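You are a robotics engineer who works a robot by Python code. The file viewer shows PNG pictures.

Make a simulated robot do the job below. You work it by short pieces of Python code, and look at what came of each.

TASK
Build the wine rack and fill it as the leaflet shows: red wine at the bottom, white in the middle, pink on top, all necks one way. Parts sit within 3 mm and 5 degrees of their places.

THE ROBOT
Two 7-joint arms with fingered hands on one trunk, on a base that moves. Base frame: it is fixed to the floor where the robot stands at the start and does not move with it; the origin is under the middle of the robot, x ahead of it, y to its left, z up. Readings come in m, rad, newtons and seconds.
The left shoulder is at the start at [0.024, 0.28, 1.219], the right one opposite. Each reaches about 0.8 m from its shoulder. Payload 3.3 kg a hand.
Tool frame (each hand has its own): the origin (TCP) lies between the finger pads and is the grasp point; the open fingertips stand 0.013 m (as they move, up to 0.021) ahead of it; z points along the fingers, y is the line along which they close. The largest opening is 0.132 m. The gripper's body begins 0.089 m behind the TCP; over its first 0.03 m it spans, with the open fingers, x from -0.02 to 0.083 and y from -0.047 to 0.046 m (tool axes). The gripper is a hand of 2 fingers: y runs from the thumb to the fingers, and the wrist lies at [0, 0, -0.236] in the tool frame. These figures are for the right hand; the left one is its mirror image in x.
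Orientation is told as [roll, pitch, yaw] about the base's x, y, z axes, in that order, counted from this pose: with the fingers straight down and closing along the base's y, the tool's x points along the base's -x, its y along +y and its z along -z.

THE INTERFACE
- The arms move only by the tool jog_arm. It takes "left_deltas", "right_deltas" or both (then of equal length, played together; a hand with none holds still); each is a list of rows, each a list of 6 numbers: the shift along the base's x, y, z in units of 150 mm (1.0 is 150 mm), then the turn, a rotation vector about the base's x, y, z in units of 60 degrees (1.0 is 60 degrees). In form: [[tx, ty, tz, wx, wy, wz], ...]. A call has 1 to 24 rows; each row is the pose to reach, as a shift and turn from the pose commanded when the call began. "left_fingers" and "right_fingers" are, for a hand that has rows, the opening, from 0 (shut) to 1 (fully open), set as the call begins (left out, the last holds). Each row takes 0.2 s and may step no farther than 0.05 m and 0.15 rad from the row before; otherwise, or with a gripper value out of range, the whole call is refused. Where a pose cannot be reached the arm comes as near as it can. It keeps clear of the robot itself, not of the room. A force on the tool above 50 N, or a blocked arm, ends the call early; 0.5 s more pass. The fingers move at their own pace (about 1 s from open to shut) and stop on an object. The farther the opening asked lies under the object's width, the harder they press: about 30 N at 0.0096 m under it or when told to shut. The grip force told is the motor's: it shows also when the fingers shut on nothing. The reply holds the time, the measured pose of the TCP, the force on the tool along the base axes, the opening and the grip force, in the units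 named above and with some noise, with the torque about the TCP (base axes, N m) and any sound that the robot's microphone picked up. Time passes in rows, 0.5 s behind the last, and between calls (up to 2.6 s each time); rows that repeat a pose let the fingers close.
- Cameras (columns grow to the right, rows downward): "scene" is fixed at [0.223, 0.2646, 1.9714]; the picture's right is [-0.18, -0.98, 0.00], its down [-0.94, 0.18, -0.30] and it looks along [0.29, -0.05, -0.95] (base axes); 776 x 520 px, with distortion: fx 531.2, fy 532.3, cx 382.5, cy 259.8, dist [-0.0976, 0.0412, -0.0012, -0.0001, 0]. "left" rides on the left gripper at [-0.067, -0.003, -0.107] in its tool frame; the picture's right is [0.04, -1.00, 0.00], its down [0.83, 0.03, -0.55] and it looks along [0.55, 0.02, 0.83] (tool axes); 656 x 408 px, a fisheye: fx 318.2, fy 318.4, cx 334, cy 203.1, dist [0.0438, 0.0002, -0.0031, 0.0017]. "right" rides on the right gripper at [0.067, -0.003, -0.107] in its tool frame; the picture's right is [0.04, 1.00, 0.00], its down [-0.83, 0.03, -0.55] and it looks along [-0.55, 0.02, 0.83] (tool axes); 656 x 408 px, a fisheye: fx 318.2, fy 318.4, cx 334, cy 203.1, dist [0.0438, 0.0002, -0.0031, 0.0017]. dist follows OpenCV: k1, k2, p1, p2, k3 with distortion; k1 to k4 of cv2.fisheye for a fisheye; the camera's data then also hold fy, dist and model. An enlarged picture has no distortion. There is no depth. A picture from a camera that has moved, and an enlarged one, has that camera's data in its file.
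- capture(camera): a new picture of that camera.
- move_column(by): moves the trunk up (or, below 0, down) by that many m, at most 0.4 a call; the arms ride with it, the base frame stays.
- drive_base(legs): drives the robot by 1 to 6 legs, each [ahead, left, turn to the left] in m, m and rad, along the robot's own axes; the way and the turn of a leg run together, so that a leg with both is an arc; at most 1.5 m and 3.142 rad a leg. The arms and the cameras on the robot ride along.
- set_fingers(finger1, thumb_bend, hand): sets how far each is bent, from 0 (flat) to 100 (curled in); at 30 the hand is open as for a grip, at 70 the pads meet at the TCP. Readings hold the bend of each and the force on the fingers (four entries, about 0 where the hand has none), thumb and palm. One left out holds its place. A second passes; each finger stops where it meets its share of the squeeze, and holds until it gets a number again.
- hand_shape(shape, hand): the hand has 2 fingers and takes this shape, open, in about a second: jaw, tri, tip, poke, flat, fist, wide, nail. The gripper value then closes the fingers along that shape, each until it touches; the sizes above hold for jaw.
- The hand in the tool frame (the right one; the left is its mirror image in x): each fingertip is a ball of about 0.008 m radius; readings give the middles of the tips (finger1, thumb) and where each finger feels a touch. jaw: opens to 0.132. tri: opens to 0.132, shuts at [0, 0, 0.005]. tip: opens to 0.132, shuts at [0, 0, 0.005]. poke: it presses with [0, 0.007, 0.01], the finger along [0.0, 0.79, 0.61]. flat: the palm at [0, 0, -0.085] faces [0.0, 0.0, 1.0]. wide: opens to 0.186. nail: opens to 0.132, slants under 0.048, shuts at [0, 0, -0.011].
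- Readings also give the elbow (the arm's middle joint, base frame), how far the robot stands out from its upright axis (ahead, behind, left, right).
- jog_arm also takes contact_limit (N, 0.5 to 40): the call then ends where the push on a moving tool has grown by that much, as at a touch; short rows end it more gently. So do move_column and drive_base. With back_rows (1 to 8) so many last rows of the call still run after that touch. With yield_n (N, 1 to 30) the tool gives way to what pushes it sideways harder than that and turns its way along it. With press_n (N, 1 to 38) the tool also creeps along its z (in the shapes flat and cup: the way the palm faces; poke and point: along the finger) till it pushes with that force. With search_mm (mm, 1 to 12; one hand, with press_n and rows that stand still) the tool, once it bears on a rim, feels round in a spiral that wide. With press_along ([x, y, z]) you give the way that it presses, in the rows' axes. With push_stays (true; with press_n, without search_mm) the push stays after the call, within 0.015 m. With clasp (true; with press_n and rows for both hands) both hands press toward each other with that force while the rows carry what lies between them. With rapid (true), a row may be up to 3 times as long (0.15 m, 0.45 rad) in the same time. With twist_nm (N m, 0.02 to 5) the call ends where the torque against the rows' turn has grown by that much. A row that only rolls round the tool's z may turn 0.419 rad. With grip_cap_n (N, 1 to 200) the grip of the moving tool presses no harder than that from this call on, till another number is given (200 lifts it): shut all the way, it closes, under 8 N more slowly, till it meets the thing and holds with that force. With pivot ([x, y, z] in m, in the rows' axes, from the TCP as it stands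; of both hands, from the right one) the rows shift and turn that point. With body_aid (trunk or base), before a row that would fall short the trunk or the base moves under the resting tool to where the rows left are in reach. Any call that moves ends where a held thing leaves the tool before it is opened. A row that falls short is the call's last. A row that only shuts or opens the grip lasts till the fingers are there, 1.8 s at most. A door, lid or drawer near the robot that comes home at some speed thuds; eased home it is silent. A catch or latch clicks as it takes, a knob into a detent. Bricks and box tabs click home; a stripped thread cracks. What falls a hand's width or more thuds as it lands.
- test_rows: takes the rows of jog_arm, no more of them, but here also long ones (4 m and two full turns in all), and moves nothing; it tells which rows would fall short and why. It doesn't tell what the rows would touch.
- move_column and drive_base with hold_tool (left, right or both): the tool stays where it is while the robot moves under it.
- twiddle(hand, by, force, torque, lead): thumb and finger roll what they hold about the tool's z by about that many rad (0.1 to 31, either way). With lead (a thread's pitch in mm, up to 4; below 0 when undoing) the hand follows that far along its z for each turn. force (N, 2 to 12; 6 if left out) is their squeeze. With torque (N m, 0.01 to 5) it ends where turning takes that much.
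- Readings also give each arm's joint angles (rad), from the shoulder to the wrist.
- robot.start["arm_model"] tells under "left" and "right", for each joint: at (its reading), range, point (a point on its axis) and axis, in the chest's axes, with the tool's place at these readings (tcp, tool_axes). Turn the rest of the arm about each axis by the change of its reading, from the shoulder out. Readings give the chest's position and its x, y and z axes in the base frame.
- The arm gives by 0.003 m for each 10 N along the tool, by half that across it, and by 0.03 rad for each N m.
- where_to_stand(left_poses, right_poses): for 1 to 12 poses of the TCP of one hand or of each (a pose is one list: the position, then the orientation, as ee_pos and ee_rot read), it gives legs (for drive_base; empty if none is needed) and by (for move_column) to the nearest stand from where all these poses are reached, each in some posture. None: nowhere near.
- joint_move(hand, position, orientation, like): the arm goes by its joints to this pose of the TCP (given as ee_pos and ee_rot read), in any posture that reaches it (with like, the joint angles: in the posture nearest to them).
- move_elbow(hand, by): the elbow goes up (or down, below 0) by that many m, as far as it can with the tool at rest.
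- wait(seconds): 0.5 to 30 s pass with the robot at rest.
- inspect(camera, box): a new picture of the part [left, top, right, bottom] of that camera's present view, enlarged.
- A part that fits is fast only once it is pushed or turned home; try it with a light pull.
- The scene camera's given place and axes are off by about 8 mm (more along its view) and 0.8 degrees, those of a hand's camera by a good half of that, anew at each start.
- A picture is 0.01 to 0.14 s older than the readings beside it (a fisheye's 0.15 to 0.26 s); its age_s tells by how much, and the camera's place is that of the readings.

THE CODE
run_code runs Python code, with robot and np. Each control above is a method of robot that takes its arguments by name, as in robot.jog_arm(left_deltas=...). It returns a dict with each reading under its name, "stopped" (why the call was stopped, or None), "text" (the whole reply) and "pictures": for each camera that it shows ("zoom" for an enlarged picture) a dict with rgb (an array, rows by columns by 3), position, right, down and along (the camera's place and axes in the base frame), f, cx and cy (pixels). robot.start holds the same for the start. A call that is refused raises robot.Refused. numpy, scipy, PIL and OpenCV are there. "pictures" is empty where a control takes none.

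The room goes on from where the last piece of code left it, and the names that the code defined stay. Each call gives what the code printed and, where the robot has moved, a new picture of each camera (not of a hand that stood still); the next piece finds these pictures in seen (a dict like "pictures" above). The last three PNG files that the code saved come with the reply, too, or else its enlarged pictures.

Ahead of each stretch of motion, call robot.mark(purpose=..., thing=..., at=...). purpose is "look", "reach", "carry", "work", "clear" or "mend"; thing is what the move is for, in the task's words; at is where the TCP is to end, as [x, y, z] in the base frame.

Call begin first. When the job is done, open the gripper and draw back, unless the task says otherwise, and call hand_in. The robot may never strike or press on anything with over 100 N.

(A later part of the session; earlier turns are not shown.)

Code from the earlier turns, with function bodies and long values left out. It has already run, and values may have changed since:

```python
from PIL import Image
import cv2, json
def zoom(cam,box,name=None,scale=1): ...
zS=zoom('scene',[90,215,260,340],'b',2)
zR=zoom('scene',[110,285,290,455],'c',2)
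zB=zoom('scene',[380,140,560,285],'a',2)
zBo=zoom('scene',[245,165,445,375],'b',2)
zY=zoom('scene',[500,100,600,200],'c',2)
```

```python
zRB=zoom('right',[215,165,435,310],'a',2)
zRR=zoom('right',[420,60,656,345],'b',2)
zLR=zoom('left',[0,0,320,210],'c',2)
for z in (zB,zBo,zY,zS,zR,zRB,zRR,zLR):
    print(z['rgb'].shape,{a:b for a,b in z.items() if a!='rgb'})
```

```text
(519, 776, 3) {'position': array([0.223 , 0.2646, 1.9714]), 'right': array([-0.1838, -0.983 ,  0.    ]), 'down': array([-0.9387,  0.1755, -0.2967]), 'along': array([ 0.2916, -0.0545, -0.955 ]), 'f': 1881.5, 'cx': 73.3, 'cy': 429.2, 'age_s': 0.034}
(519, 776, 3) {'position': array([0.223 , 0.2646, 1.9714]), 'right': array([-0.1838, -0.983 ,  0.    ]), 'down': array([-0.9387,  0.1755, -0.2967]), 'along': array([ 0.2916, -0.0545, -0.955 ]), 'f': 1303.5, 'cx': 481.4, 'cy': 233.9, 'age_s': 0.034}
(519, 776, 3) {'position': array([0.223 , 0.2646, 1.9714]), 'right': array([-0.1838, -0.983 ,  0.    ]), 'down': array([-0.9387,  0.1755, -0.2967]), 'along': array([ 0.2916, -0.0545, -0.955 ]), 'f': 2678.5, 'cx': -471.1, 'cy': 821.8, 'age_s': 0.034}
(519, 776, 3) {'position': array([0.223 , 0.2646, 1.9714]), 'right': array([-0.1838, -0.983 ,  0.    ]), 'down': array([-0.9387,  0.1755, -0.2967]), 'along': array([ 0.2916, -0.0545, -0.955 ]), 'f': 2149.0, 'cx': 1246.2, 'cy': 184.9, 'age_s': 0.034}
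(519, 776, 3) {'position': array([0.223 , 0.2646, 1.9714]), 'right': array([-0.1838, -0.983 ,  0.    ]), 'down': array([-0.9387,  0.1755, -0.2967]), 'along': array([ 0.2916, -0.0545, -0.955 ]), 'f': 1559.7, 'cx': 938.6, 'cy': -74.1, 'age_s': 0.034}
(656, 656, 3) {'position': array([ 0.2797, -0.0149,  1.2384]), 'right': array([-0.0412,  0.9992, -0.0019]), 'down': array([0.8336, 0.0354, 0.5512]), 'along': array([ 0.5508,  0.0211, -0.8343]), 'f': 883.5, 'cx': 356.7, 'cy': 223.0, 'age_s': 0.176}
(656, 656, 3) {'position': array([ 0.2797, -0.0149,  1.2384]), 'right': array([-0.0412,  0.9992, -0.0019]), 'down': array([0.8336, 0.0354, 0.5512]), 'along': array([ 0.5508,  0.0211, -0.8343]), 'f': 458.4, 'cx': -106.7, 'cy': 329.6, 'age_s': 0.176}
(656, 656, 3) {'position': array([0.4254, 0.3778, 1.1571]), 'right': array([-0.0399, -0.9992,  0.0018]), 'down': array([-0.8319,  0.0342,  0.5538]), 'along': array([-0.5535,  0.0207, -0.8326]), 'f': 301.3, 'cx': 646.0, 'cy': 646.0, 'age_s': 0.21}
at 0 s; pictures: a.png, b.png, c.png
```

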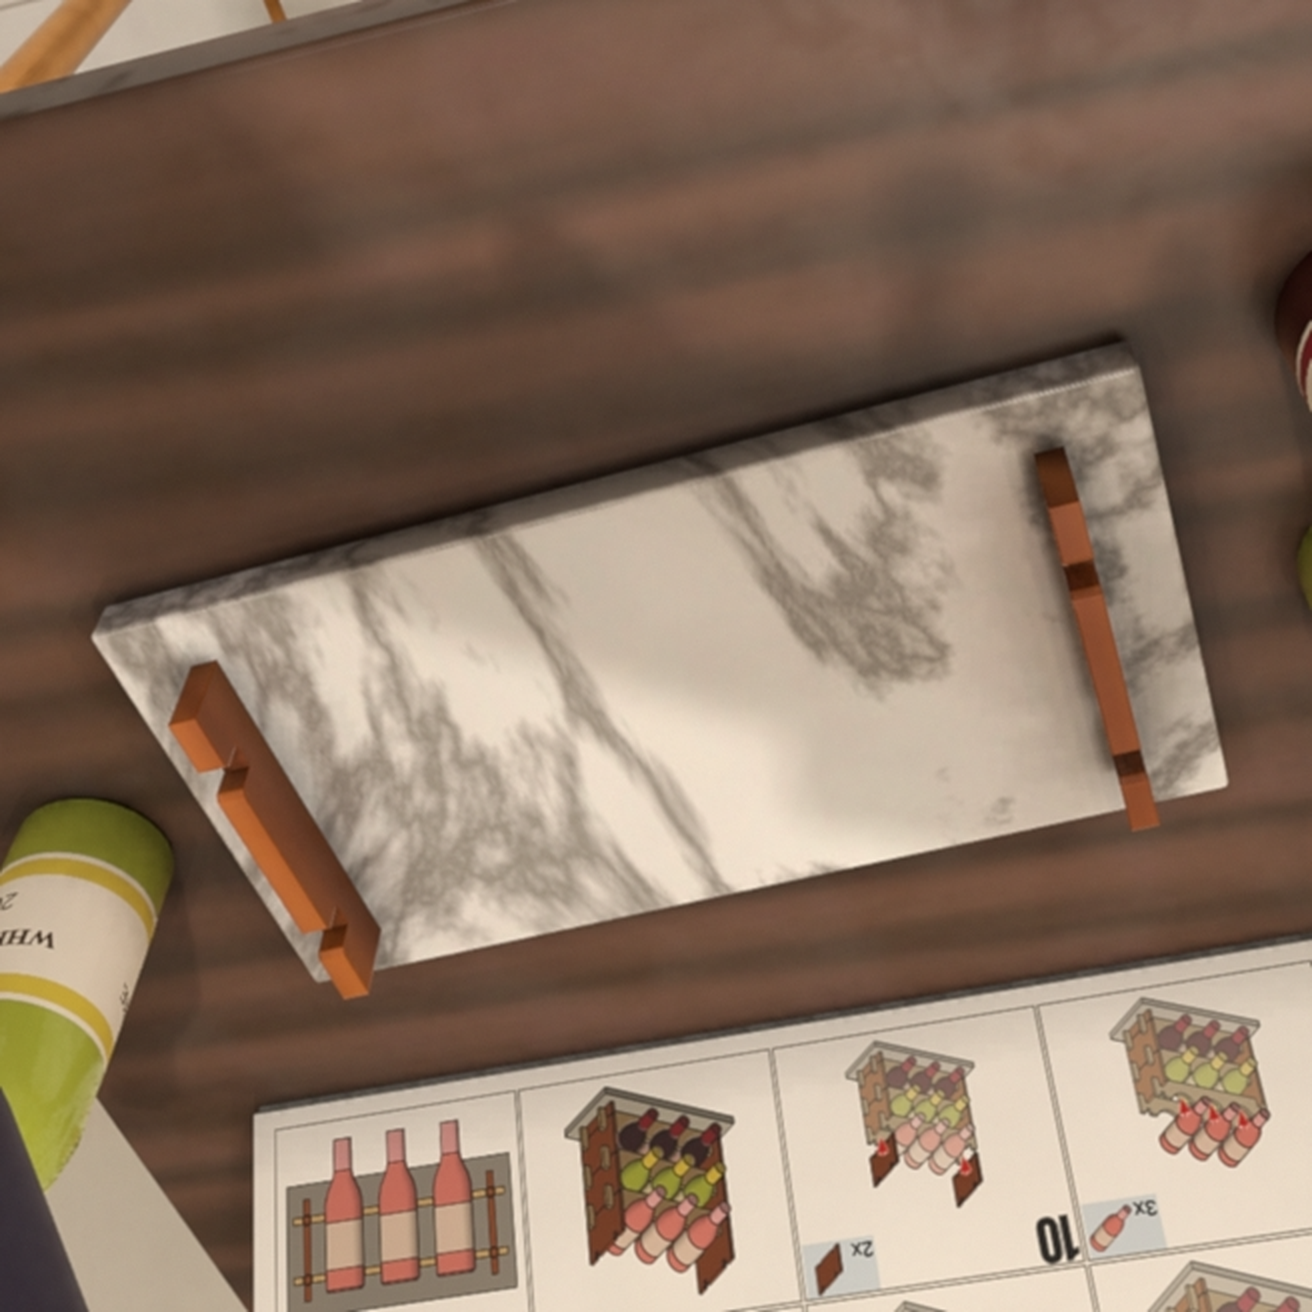

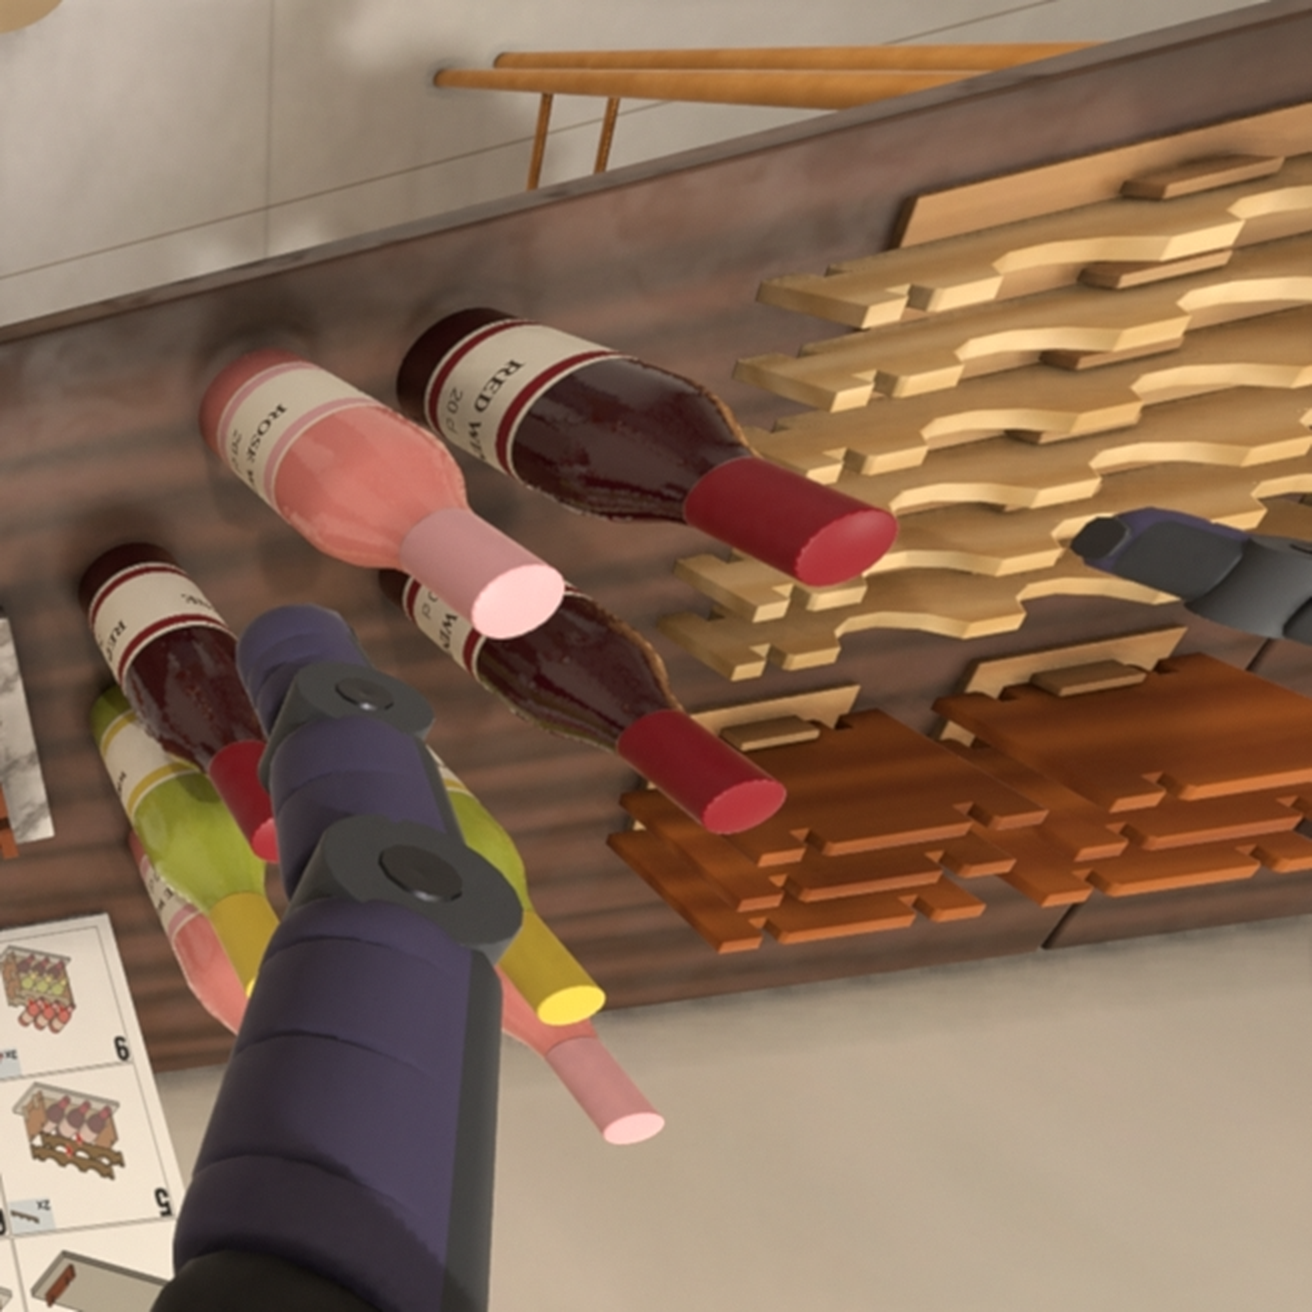

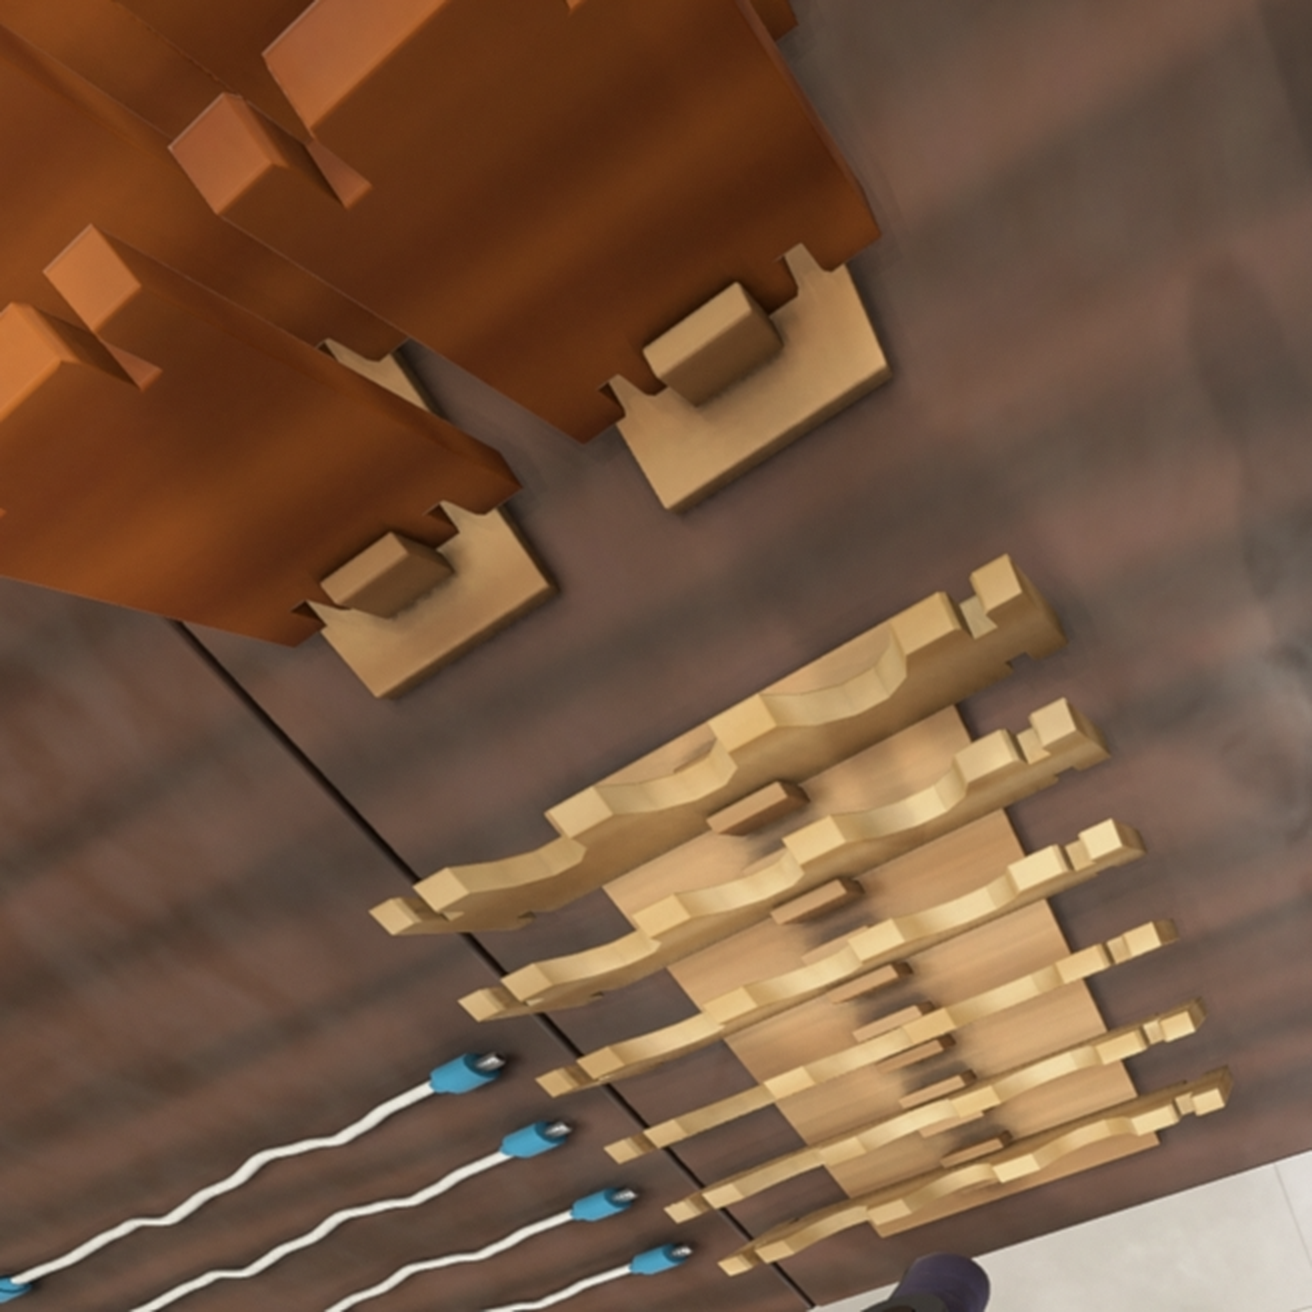

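```python
np.set_printoptions(precision=4,suppress=True,linewidth=150)
from scipy.spatial.transform import Rotation as Rot
def ray(z,uv,s=2):
    u=(uv[0]+0.5)/s-0.5; v=(uv[1]+0.5)/s-0.5
    d=np.array(z['along'])+np.array(z['right'])*(u-z['cx'])/z['f']+np.array(z['down'])*(v-z['cy'])/z['f']
    return np.array(z['position']),d/np.linalg.norm(d)
def tri(*obs):
    A=np.zeros((3,3));b=np.zeros(3);rs=[ray(*o) for o in obs]
    for p,d in rs:
        M=np.eye(3)-np.outer(d,d);A+=M;b+=M@p
    X=np.linalg.solve(A,b)
    return X,[round(1000*np.linalg.norm(np.cross(X-p,d)),1) for p,d in rs]
def onz(z,uv,h,s=2):
    p,d=ray(z,uv,s);return p+d*(h-p[2])/d[2]
P={
'pl_fl':[(zB,(203,530)),(zRB,(1228,786))],
'pl_fr':[(zB,(1037,82)),(zRB,(318,982))],
'pl_nr':[(zB,(1328,481)),(zRB,(92,637))],
'pl_nl':[(zB,(474,962)),(zRB,(1139,366))],
'lf_fl':[(zB,(303,508)),(zRB,(1159,825))],
'lf_fr':[(zB,(327,495)),(zRB,(1132,830))],
'lf_nl':[(zB,(513,845)),(zRB,(1079,501))],
'lf_nr':[(zB,(540,832)),(zRB,(1050,507))],
'rf_fl':[(zB,(1007,131)),(zRB,(369,993))],
'rf_fr':[(zB,(1031,119)),(zRB,(344,998))],
'rf_nl':[(zB,(1231,447)),(zRB,(197,718))],
'rf_nr':[(zB,(1255,433)),(zRB,(169,723))],
'pinkN':[(zBo,(1016,750)),(zRR,(517,600))],
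'redN':[(zBo,(790,848)),(zRR,(848,547))],
'redM':[(zBo,(665,601)),(zRR,(745,806))],
'whL':[(zBo,(634,321)),(zRR,(571,1004))],
'pinkL':[(zBo,(409,141)),(zRR,(633,1128))],
'r1_rf':[(zR,(1167,81)),(zLR,(1007,555))],
'r1_lf':[(zR,(343,472)),(zLR,(369,912))],
'r1_ln':[(zR,(352,492)),(zLR,(388,934))],
'r6_ln':[(zR,(526,985)),(zLR,(730,1275))],
'sR1_ln':[(zS,(835,578)),(zLR,(218,212))],
'sR1_bl':[(zS,(951,658)),(zLR,(584,443))],
'sR1_br':[(zS,(1390,455)),(zLR,(880,235))],
'hR_nl':[(zS,(1032,699)),(zLR,(671,510))],
'hR_nr':[(zS,(1370,543)),(zLR,(889,369))],
'hL_nl':[(zS,(472,961)),(zLR,(381,698))],
'hL_nr':[(zS,(822,797)),(zLR,(555,586))],
}
for k,o in P.items(): print(k,*tri(*o))
```

```text
pl_fl [0.6772 0.163  0.8272] [np.float64(3.3), np.float64(3.3)]
pl_fr [ 0.7877 -0.1418  0.8251] [np.float64(7.7), np.float64(7.7)]
pl_nr [ 0.6264 -0.1955  0.8316] [np.float64(8.2), np.float64(8.2)]
pl_nl [0.5165 0.1061 0.8357] [np.float64(1.4), np.float64(1.4)]
lf_fl [0.6676 0.133  0.8551] [np.float64(3.6), np.float64(3.6)]
lf_fr [0.6703 0.1249 0.8551] [np.float64(3.9), np.float64(3.9)]
lf_nl [0.5448 0.0901 0.8592] [np.float64(1.8), np.float64(1.8)]
lf_nr [0.5462 0.0818 0.8612] [np.float64(2.5), np.float64(2.5)]
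rf_fl [ 0.7574 -0.1171  0.854 ] [np.float64(7.7), np.float64(7.7)]
rf_fr [ 0.7603 -0.1258  0.854 ] [np.float64(7.9), np.float64(7.9)]
rf_nl [ 0.6335 -0.1579  0.8581] [np.float64(7.6), np.float64(7.6)]
rf_nr [ 0.6378 -0.1673  0.8559] [np.float64(7.9), np.float64(7.9)]
pinkN [0.4073 0.2098 0.9979] [np.float64(0.4), np.float64(0.4)]
redN [0.3868 0.3001 0.9956] [np.float64(0.5), np.float64(0.5)]
redM [0.4885 0.3322 0.9957] [np.float64(0.9), np.float64(0.9)]
whL [0.6032 0.3282 0.9953] [np.float64(2.8), np.float64(2.8)]
pinkL [0.6971 0.4076 0.9945] [np.float64(3.7), np.float64(3.7)]
r1_rf [0.5375 0.4819 0.8087] [np.float64(0.6), np.float64(0.6)]
r1_lf [0.4367 0.7774 0.8488] [np.float64(2.8), np.float64(2.8)]
r1_ln [0.4285 0.7734 0.8512] [np.float64(2.9), np.float64(2.9)]
r6_ln [0.2525 0.7193 0.855 ] [np.float64(3.3), np.float64(3.3)]
sR1_ln [0.5782 0.6392 0.8823] [np.float64(1.1), np.float64(1.1)]
sR1_bl [0.5804 0.6421 0.7847] [np.float64(1.4), np.float64(1.4)]
sR1_br [0.6218 0.5143 0.7764] [np.float64(0.7), np.float64(0.7)]
hR_nl [0.5651 0.6219 0.7802] [np.float64(1.8), np.float64(1.8)]
hR_nr [0.5989 0.5254 0.7671] [np.float64(0.1), np.float64(0.1)]
hL_nl [0.5154 0.7764 0.7903] [np.float64(2.9), np.float64(2.9)]
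hL_nr [0.5463 0.681  0.7835] [np.float64(2.3), np.float64(2.3)]
at 0 s; pictures: none, as the robot has not moved
```

```python
zF1=zoom('scene',[470,270,600,360],'a',2)
zF2=zoom('scene',[255,275,385,365],'b',2)
zF3=zoom('right',[100,130,570,400],'c',2)
r=robot.capture(camera='scene'); print(r['text'])
```

```text
taken
at 0 s; pictures: a.png, b.png, c.png
```

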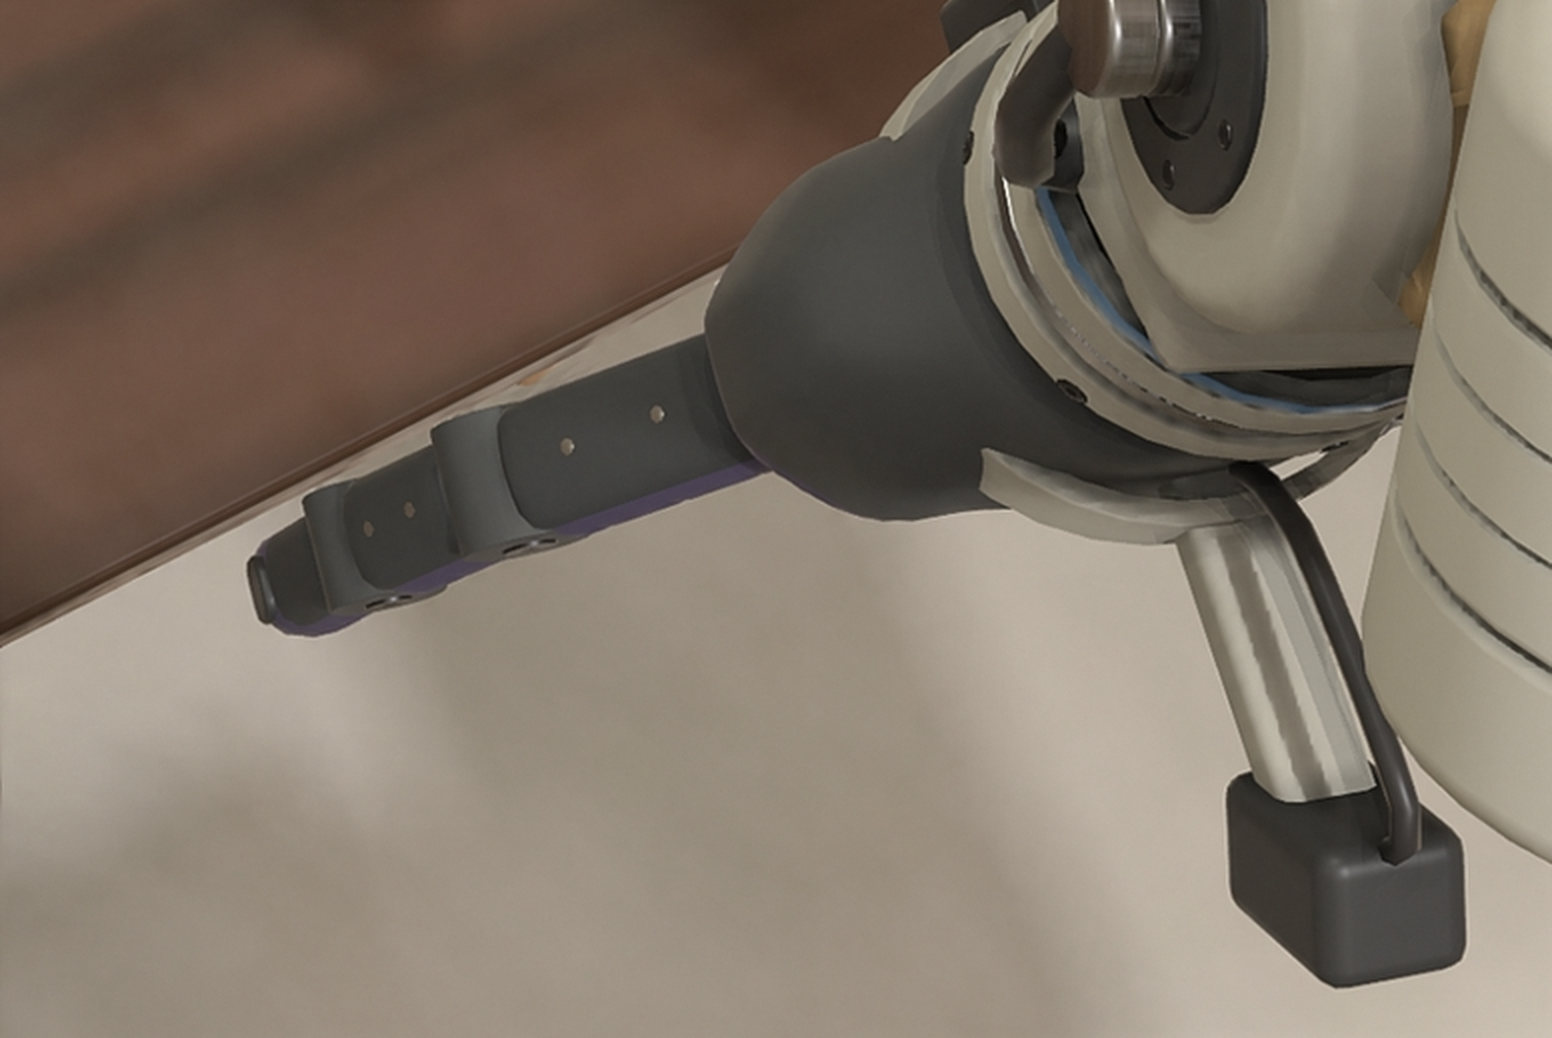

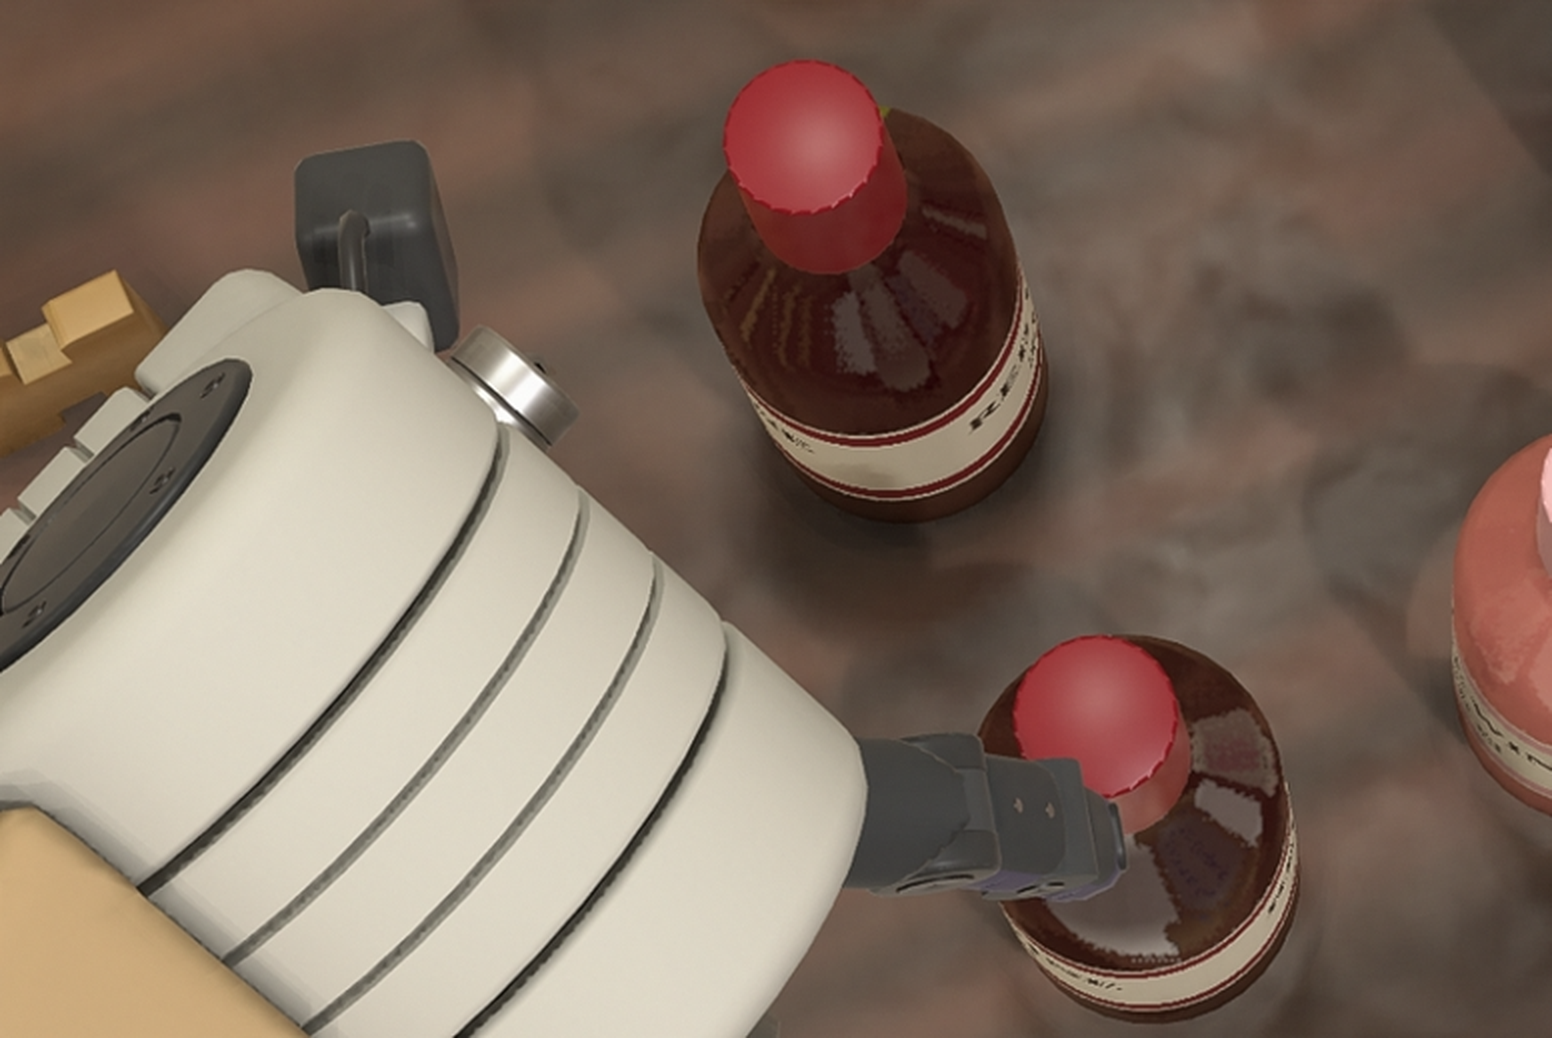

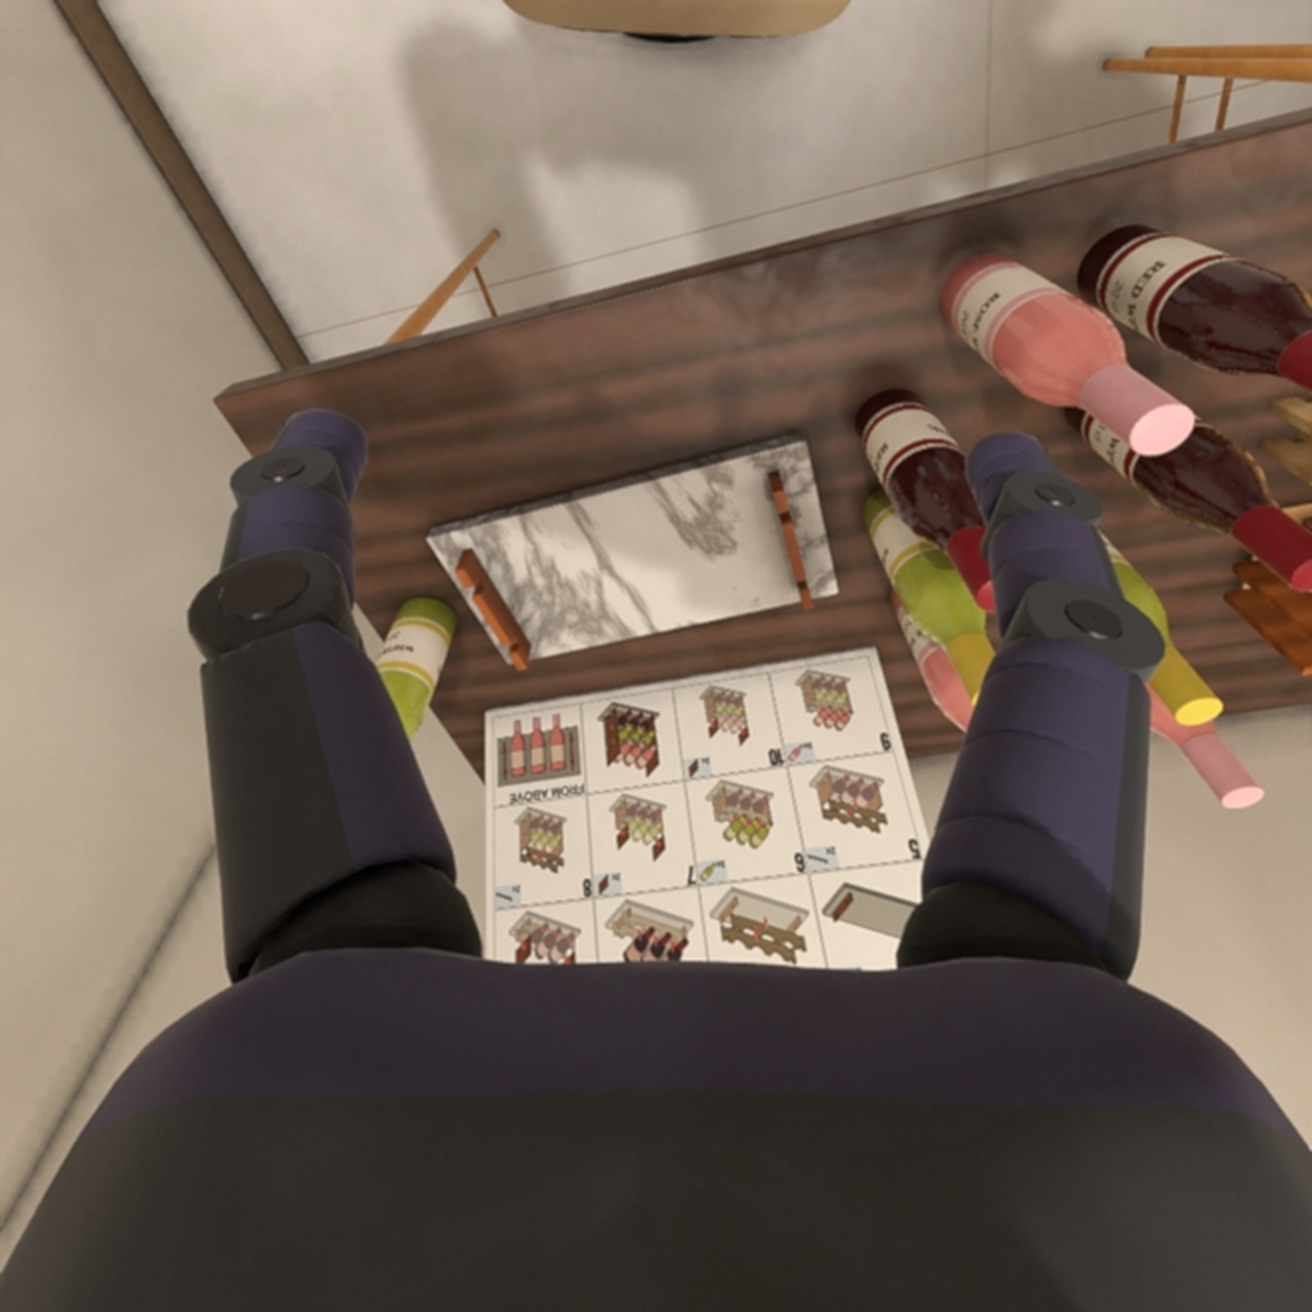

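```python
zF4=zoom('left',[330,0,656,230],'a',2)
zF5=zoom('left',[90,100,590,330],'b',2)
zAll=zoom('scene',[0,0,776,520],'c',2)
```

```text
at 0 s; pictures: a.png, b.png, c.png
```

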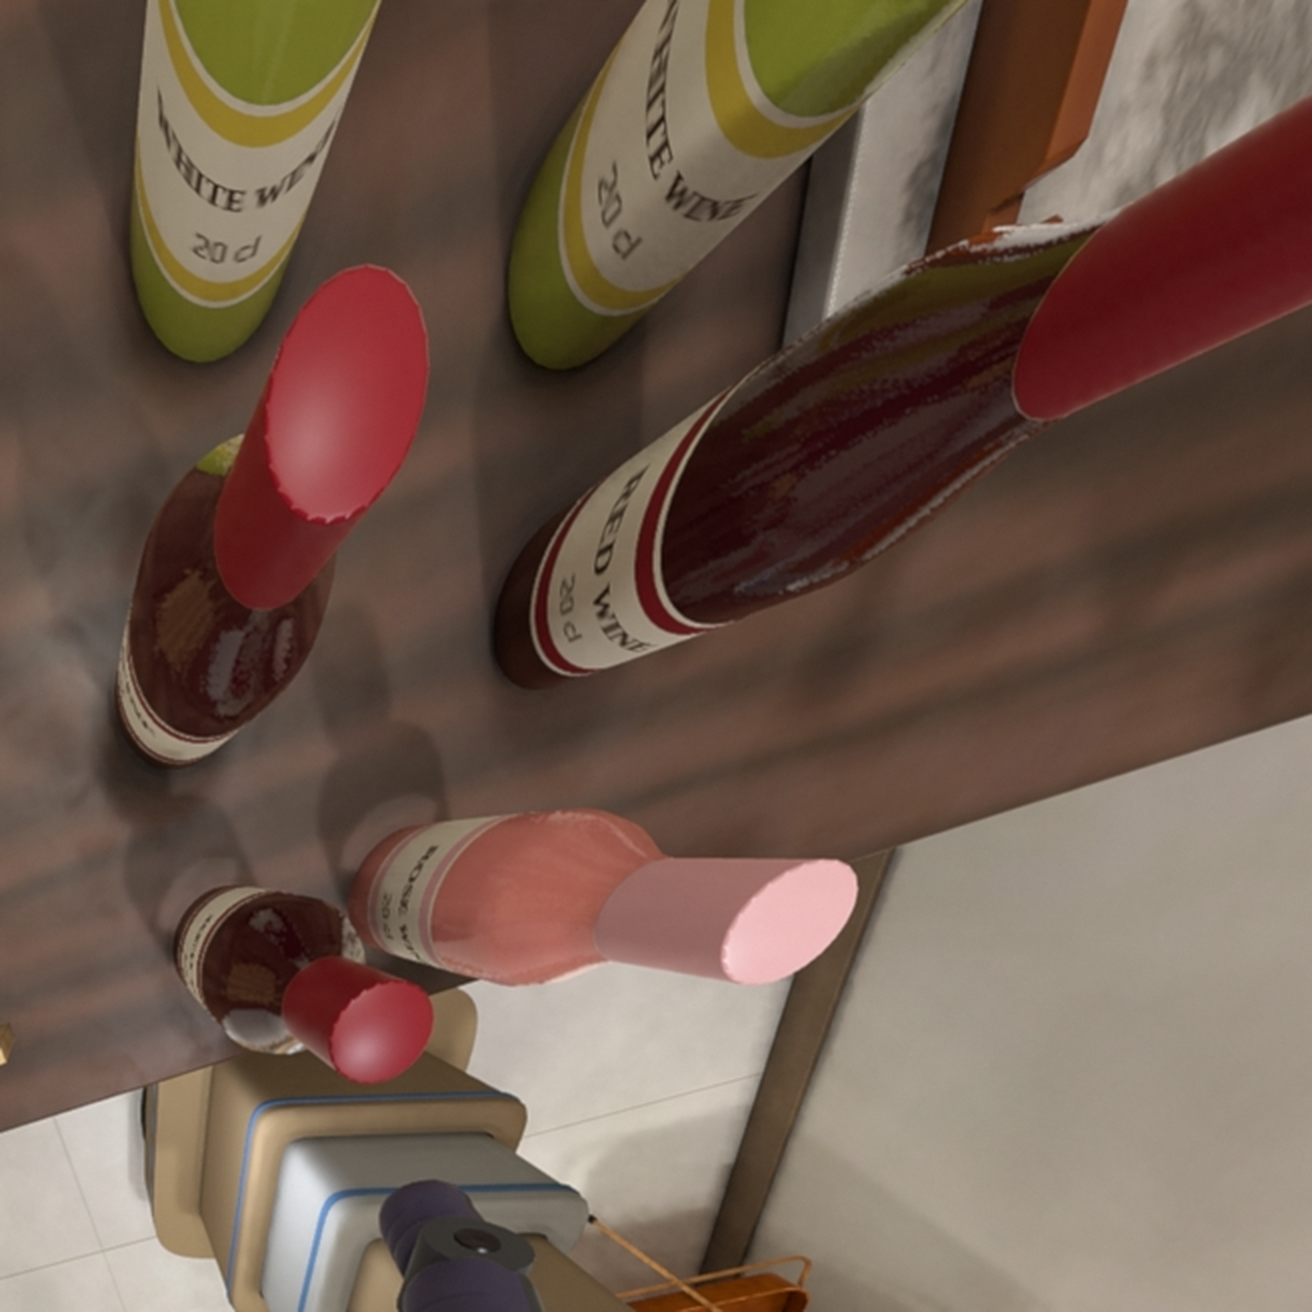

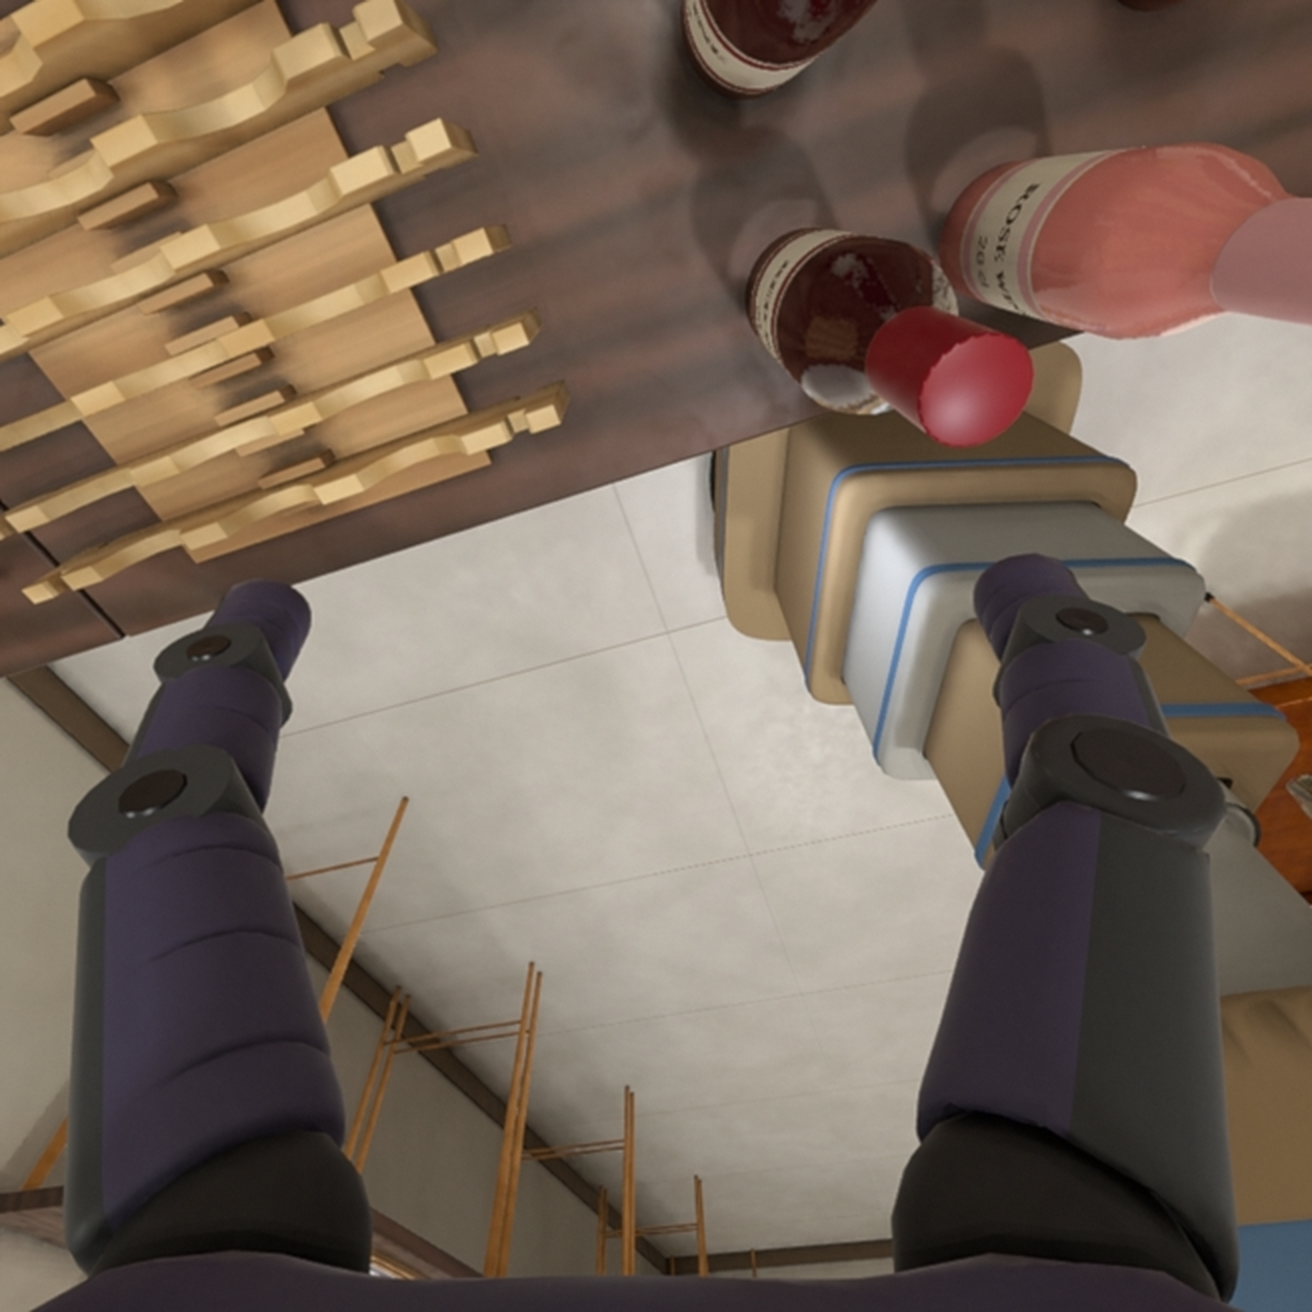

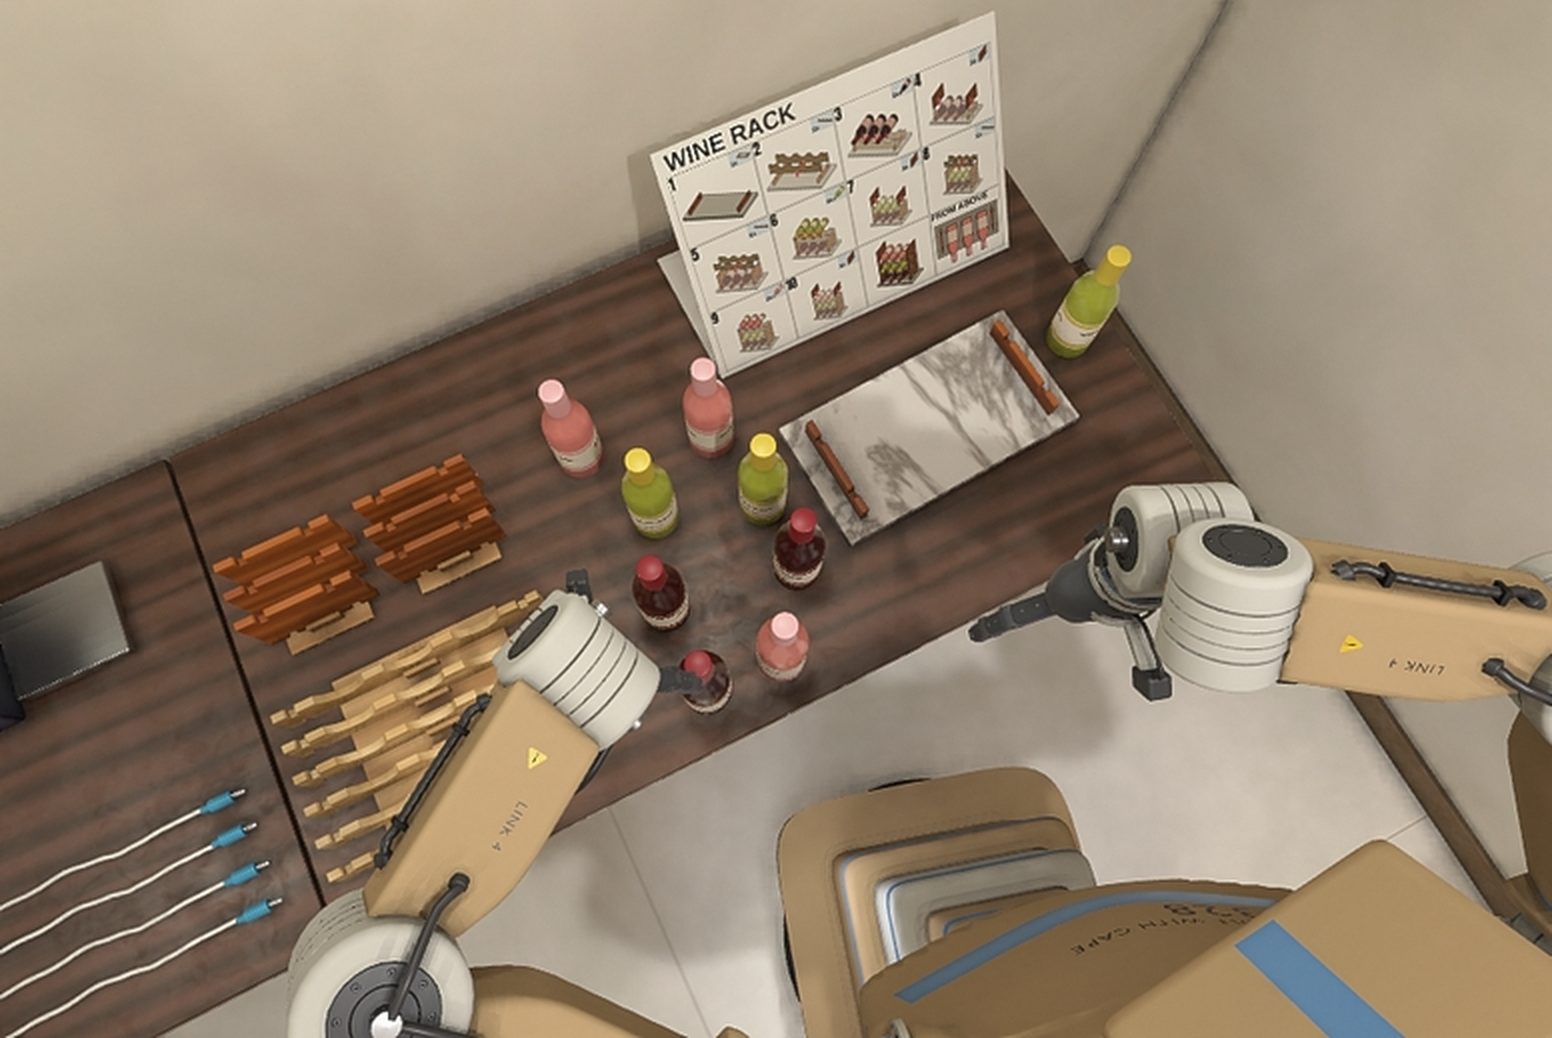

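```python
from scipy.optimize import least_squares
from PIL import ImageDraw
R0=np.diag([-1.,1.,-1.])
def rpy2R(rpy): return Rot.from_euler('xyz',rpy).as_matrix()@R0
def R2rpy(R): return Rot.from_matrix(R@R0.T).as_euler('xyz')
CAL={'scene':np.zeros(6),'left':np.zeros(6),'right':np.zeros(6)}
for z in (zB,zBo,zY,zS,zR,zF1,zF2,zAll): z['cam']='scene'
for z in (zRB,zRR,zF3): z['cam']='right'
for z in (zLR,zF4,zF5): z['cam']='left'
def zoom(cam,box,name=None,scale=2):
    r=robot.inspect(camera=cam,box=[int(round(b)) for b in box])
    z=r['pictures']['zoom']; z['cam']=cam; z['box']=box
    if name: show(z,name,scale)
    return z
def show(z,name,scale=2,pts=None,segs=None,crop=None):
    im=cv2.resize(z['rgb'],None,fx=scale,fy=scale,interpolation=cv2.INTER_CUBIC)
    im=np.ascontiguousarray(im)
    if segs is not None:
        for a,b in segs:
            p=proj(z,np.array([a,b]),scale)
            if np.all(np.isfinite(p)) and np.abs(p).max()<2e4:
                cv2.line(im,tuple(int(round(c*16)) for c in p[0]),tuple(int(round(c*16)) for c in p[1]),(0,255,255),1,cv2.LINE_AA,4)
    if pts is not None:
        for p in proj(z,np.array(pts),scale):
            if np.abs(p).max()<2e4: cv2.circle(im,tuple(int(round(c*16)) for c in p),24,(0,255,0),-1,cv2.LINE_AA,4)
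    if crop: im=im[crop[1]:crop[3],crop[0]:crop[2]]
    Image.fromarray(im).save(name+'.png')
def campose(z,cal=None):
    c=(cal or CAL)[z['cam']]
    R=np.array([z['right'],z['down'],z['along']]).T
    U,_,Vt=np.linalg.svd(R);R=U@Vt
    p=np.array(z['position'])+R@c[:3]
    R=R@Rot.from_rotvec(c[3:]).as_matrix()
    if 'dv' in z:
        p=p+z['dv'][:3]; R=Rot.from_rotvec(z['dv'][3:]).as_matrix()@R
    return p,R
def proj(z,X,s=2,cal=None):
    p,R=campose(z,cal);Y=(np.atleast_2d(X)-p)@R
    Y[:,2]=np.maximum(Y[:,2],1e-4)
    uv=np.c_[Y[:,0]/Y[:,2]*z['f']+z['cx'],Y[:,1]/Y[:,2]*z['f']+z['cy']]
    return (uv+0.5)*s-0.5
def ray(z,uv,s=2,cal=None):
    p,R=campose(z,cal)
    u=(uv[0]+0.5)/s-0.5; v=(uv[1]+0.5)/s-0.5
    d=R@np.array([(u-z['cx'])/z['f'],(v-z['cy'])/z['f'],1])
    return p,d/np.linalg.norm(d)
def ball(z,C,r=0.008,n=40):
    p,_=campose(z);d=C-p;d/=np.linalg.norm(d);a=np.cross(d,[0.1,0.2,1]);a/=np.linalg.norm(a);b=np.cross(d,a)
    t=np.linspace(0,2*np.pi,n+1);Q=C+r*(np.outer(np.cos(t),a)+np.outer(np.sin(t),b))
    return list(zip(Q[:-1],Q[1:]))
S0=robot.start
def tips(S,h):
    R=rpy2R(S[h+'_ee_rot']);return [np.array(S[h+'_ee_pos'])+R@np.array(t) for t in ([0,0.074,0.005],[0,-0.0745,0.005])]
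tR=tips(S0,'right');tL=tips(S0,'left')
zT1=zoom('right',[140,150,230,240]);zT2=zoom('right',[455,160,545,250]);zT3=zoom('left',[120,160,210,250]);zT4=zoom('left',[470,150,560,240])
ims=[]
for z,t in ((zT1,tR[1]),(zT2,tR[0]),(zT3,tL[0]),(zT4,tL[1])):
    show(z,'t',1,segs=ball(z,t),pts=[t]);ims.append(np.array(Image.open('t.png')));print(proj(z,t,1))
Image.fromarray(np.vstack([np.hstack(ims[:2]),np.hstack(ims[2:])])).save('a.png')
show(zF1,'b',segs=ball(zF1,tR[0]));show(zF2,'c',segs=ball(zF2,tL[1]))
print(proj(zF1,tR[0]),proj(zF2,tL[1]))
```

```text
[[179.6332 272.4885]]
[[281.2161 280.8996]]
[[365.0714 250.1869]]
[[189.7647 250.6666]]
[[279.8812 577.8658]] [[1056.0834  843.1706]]
at 0 s; pictures: a.png, b.png, c.png
```

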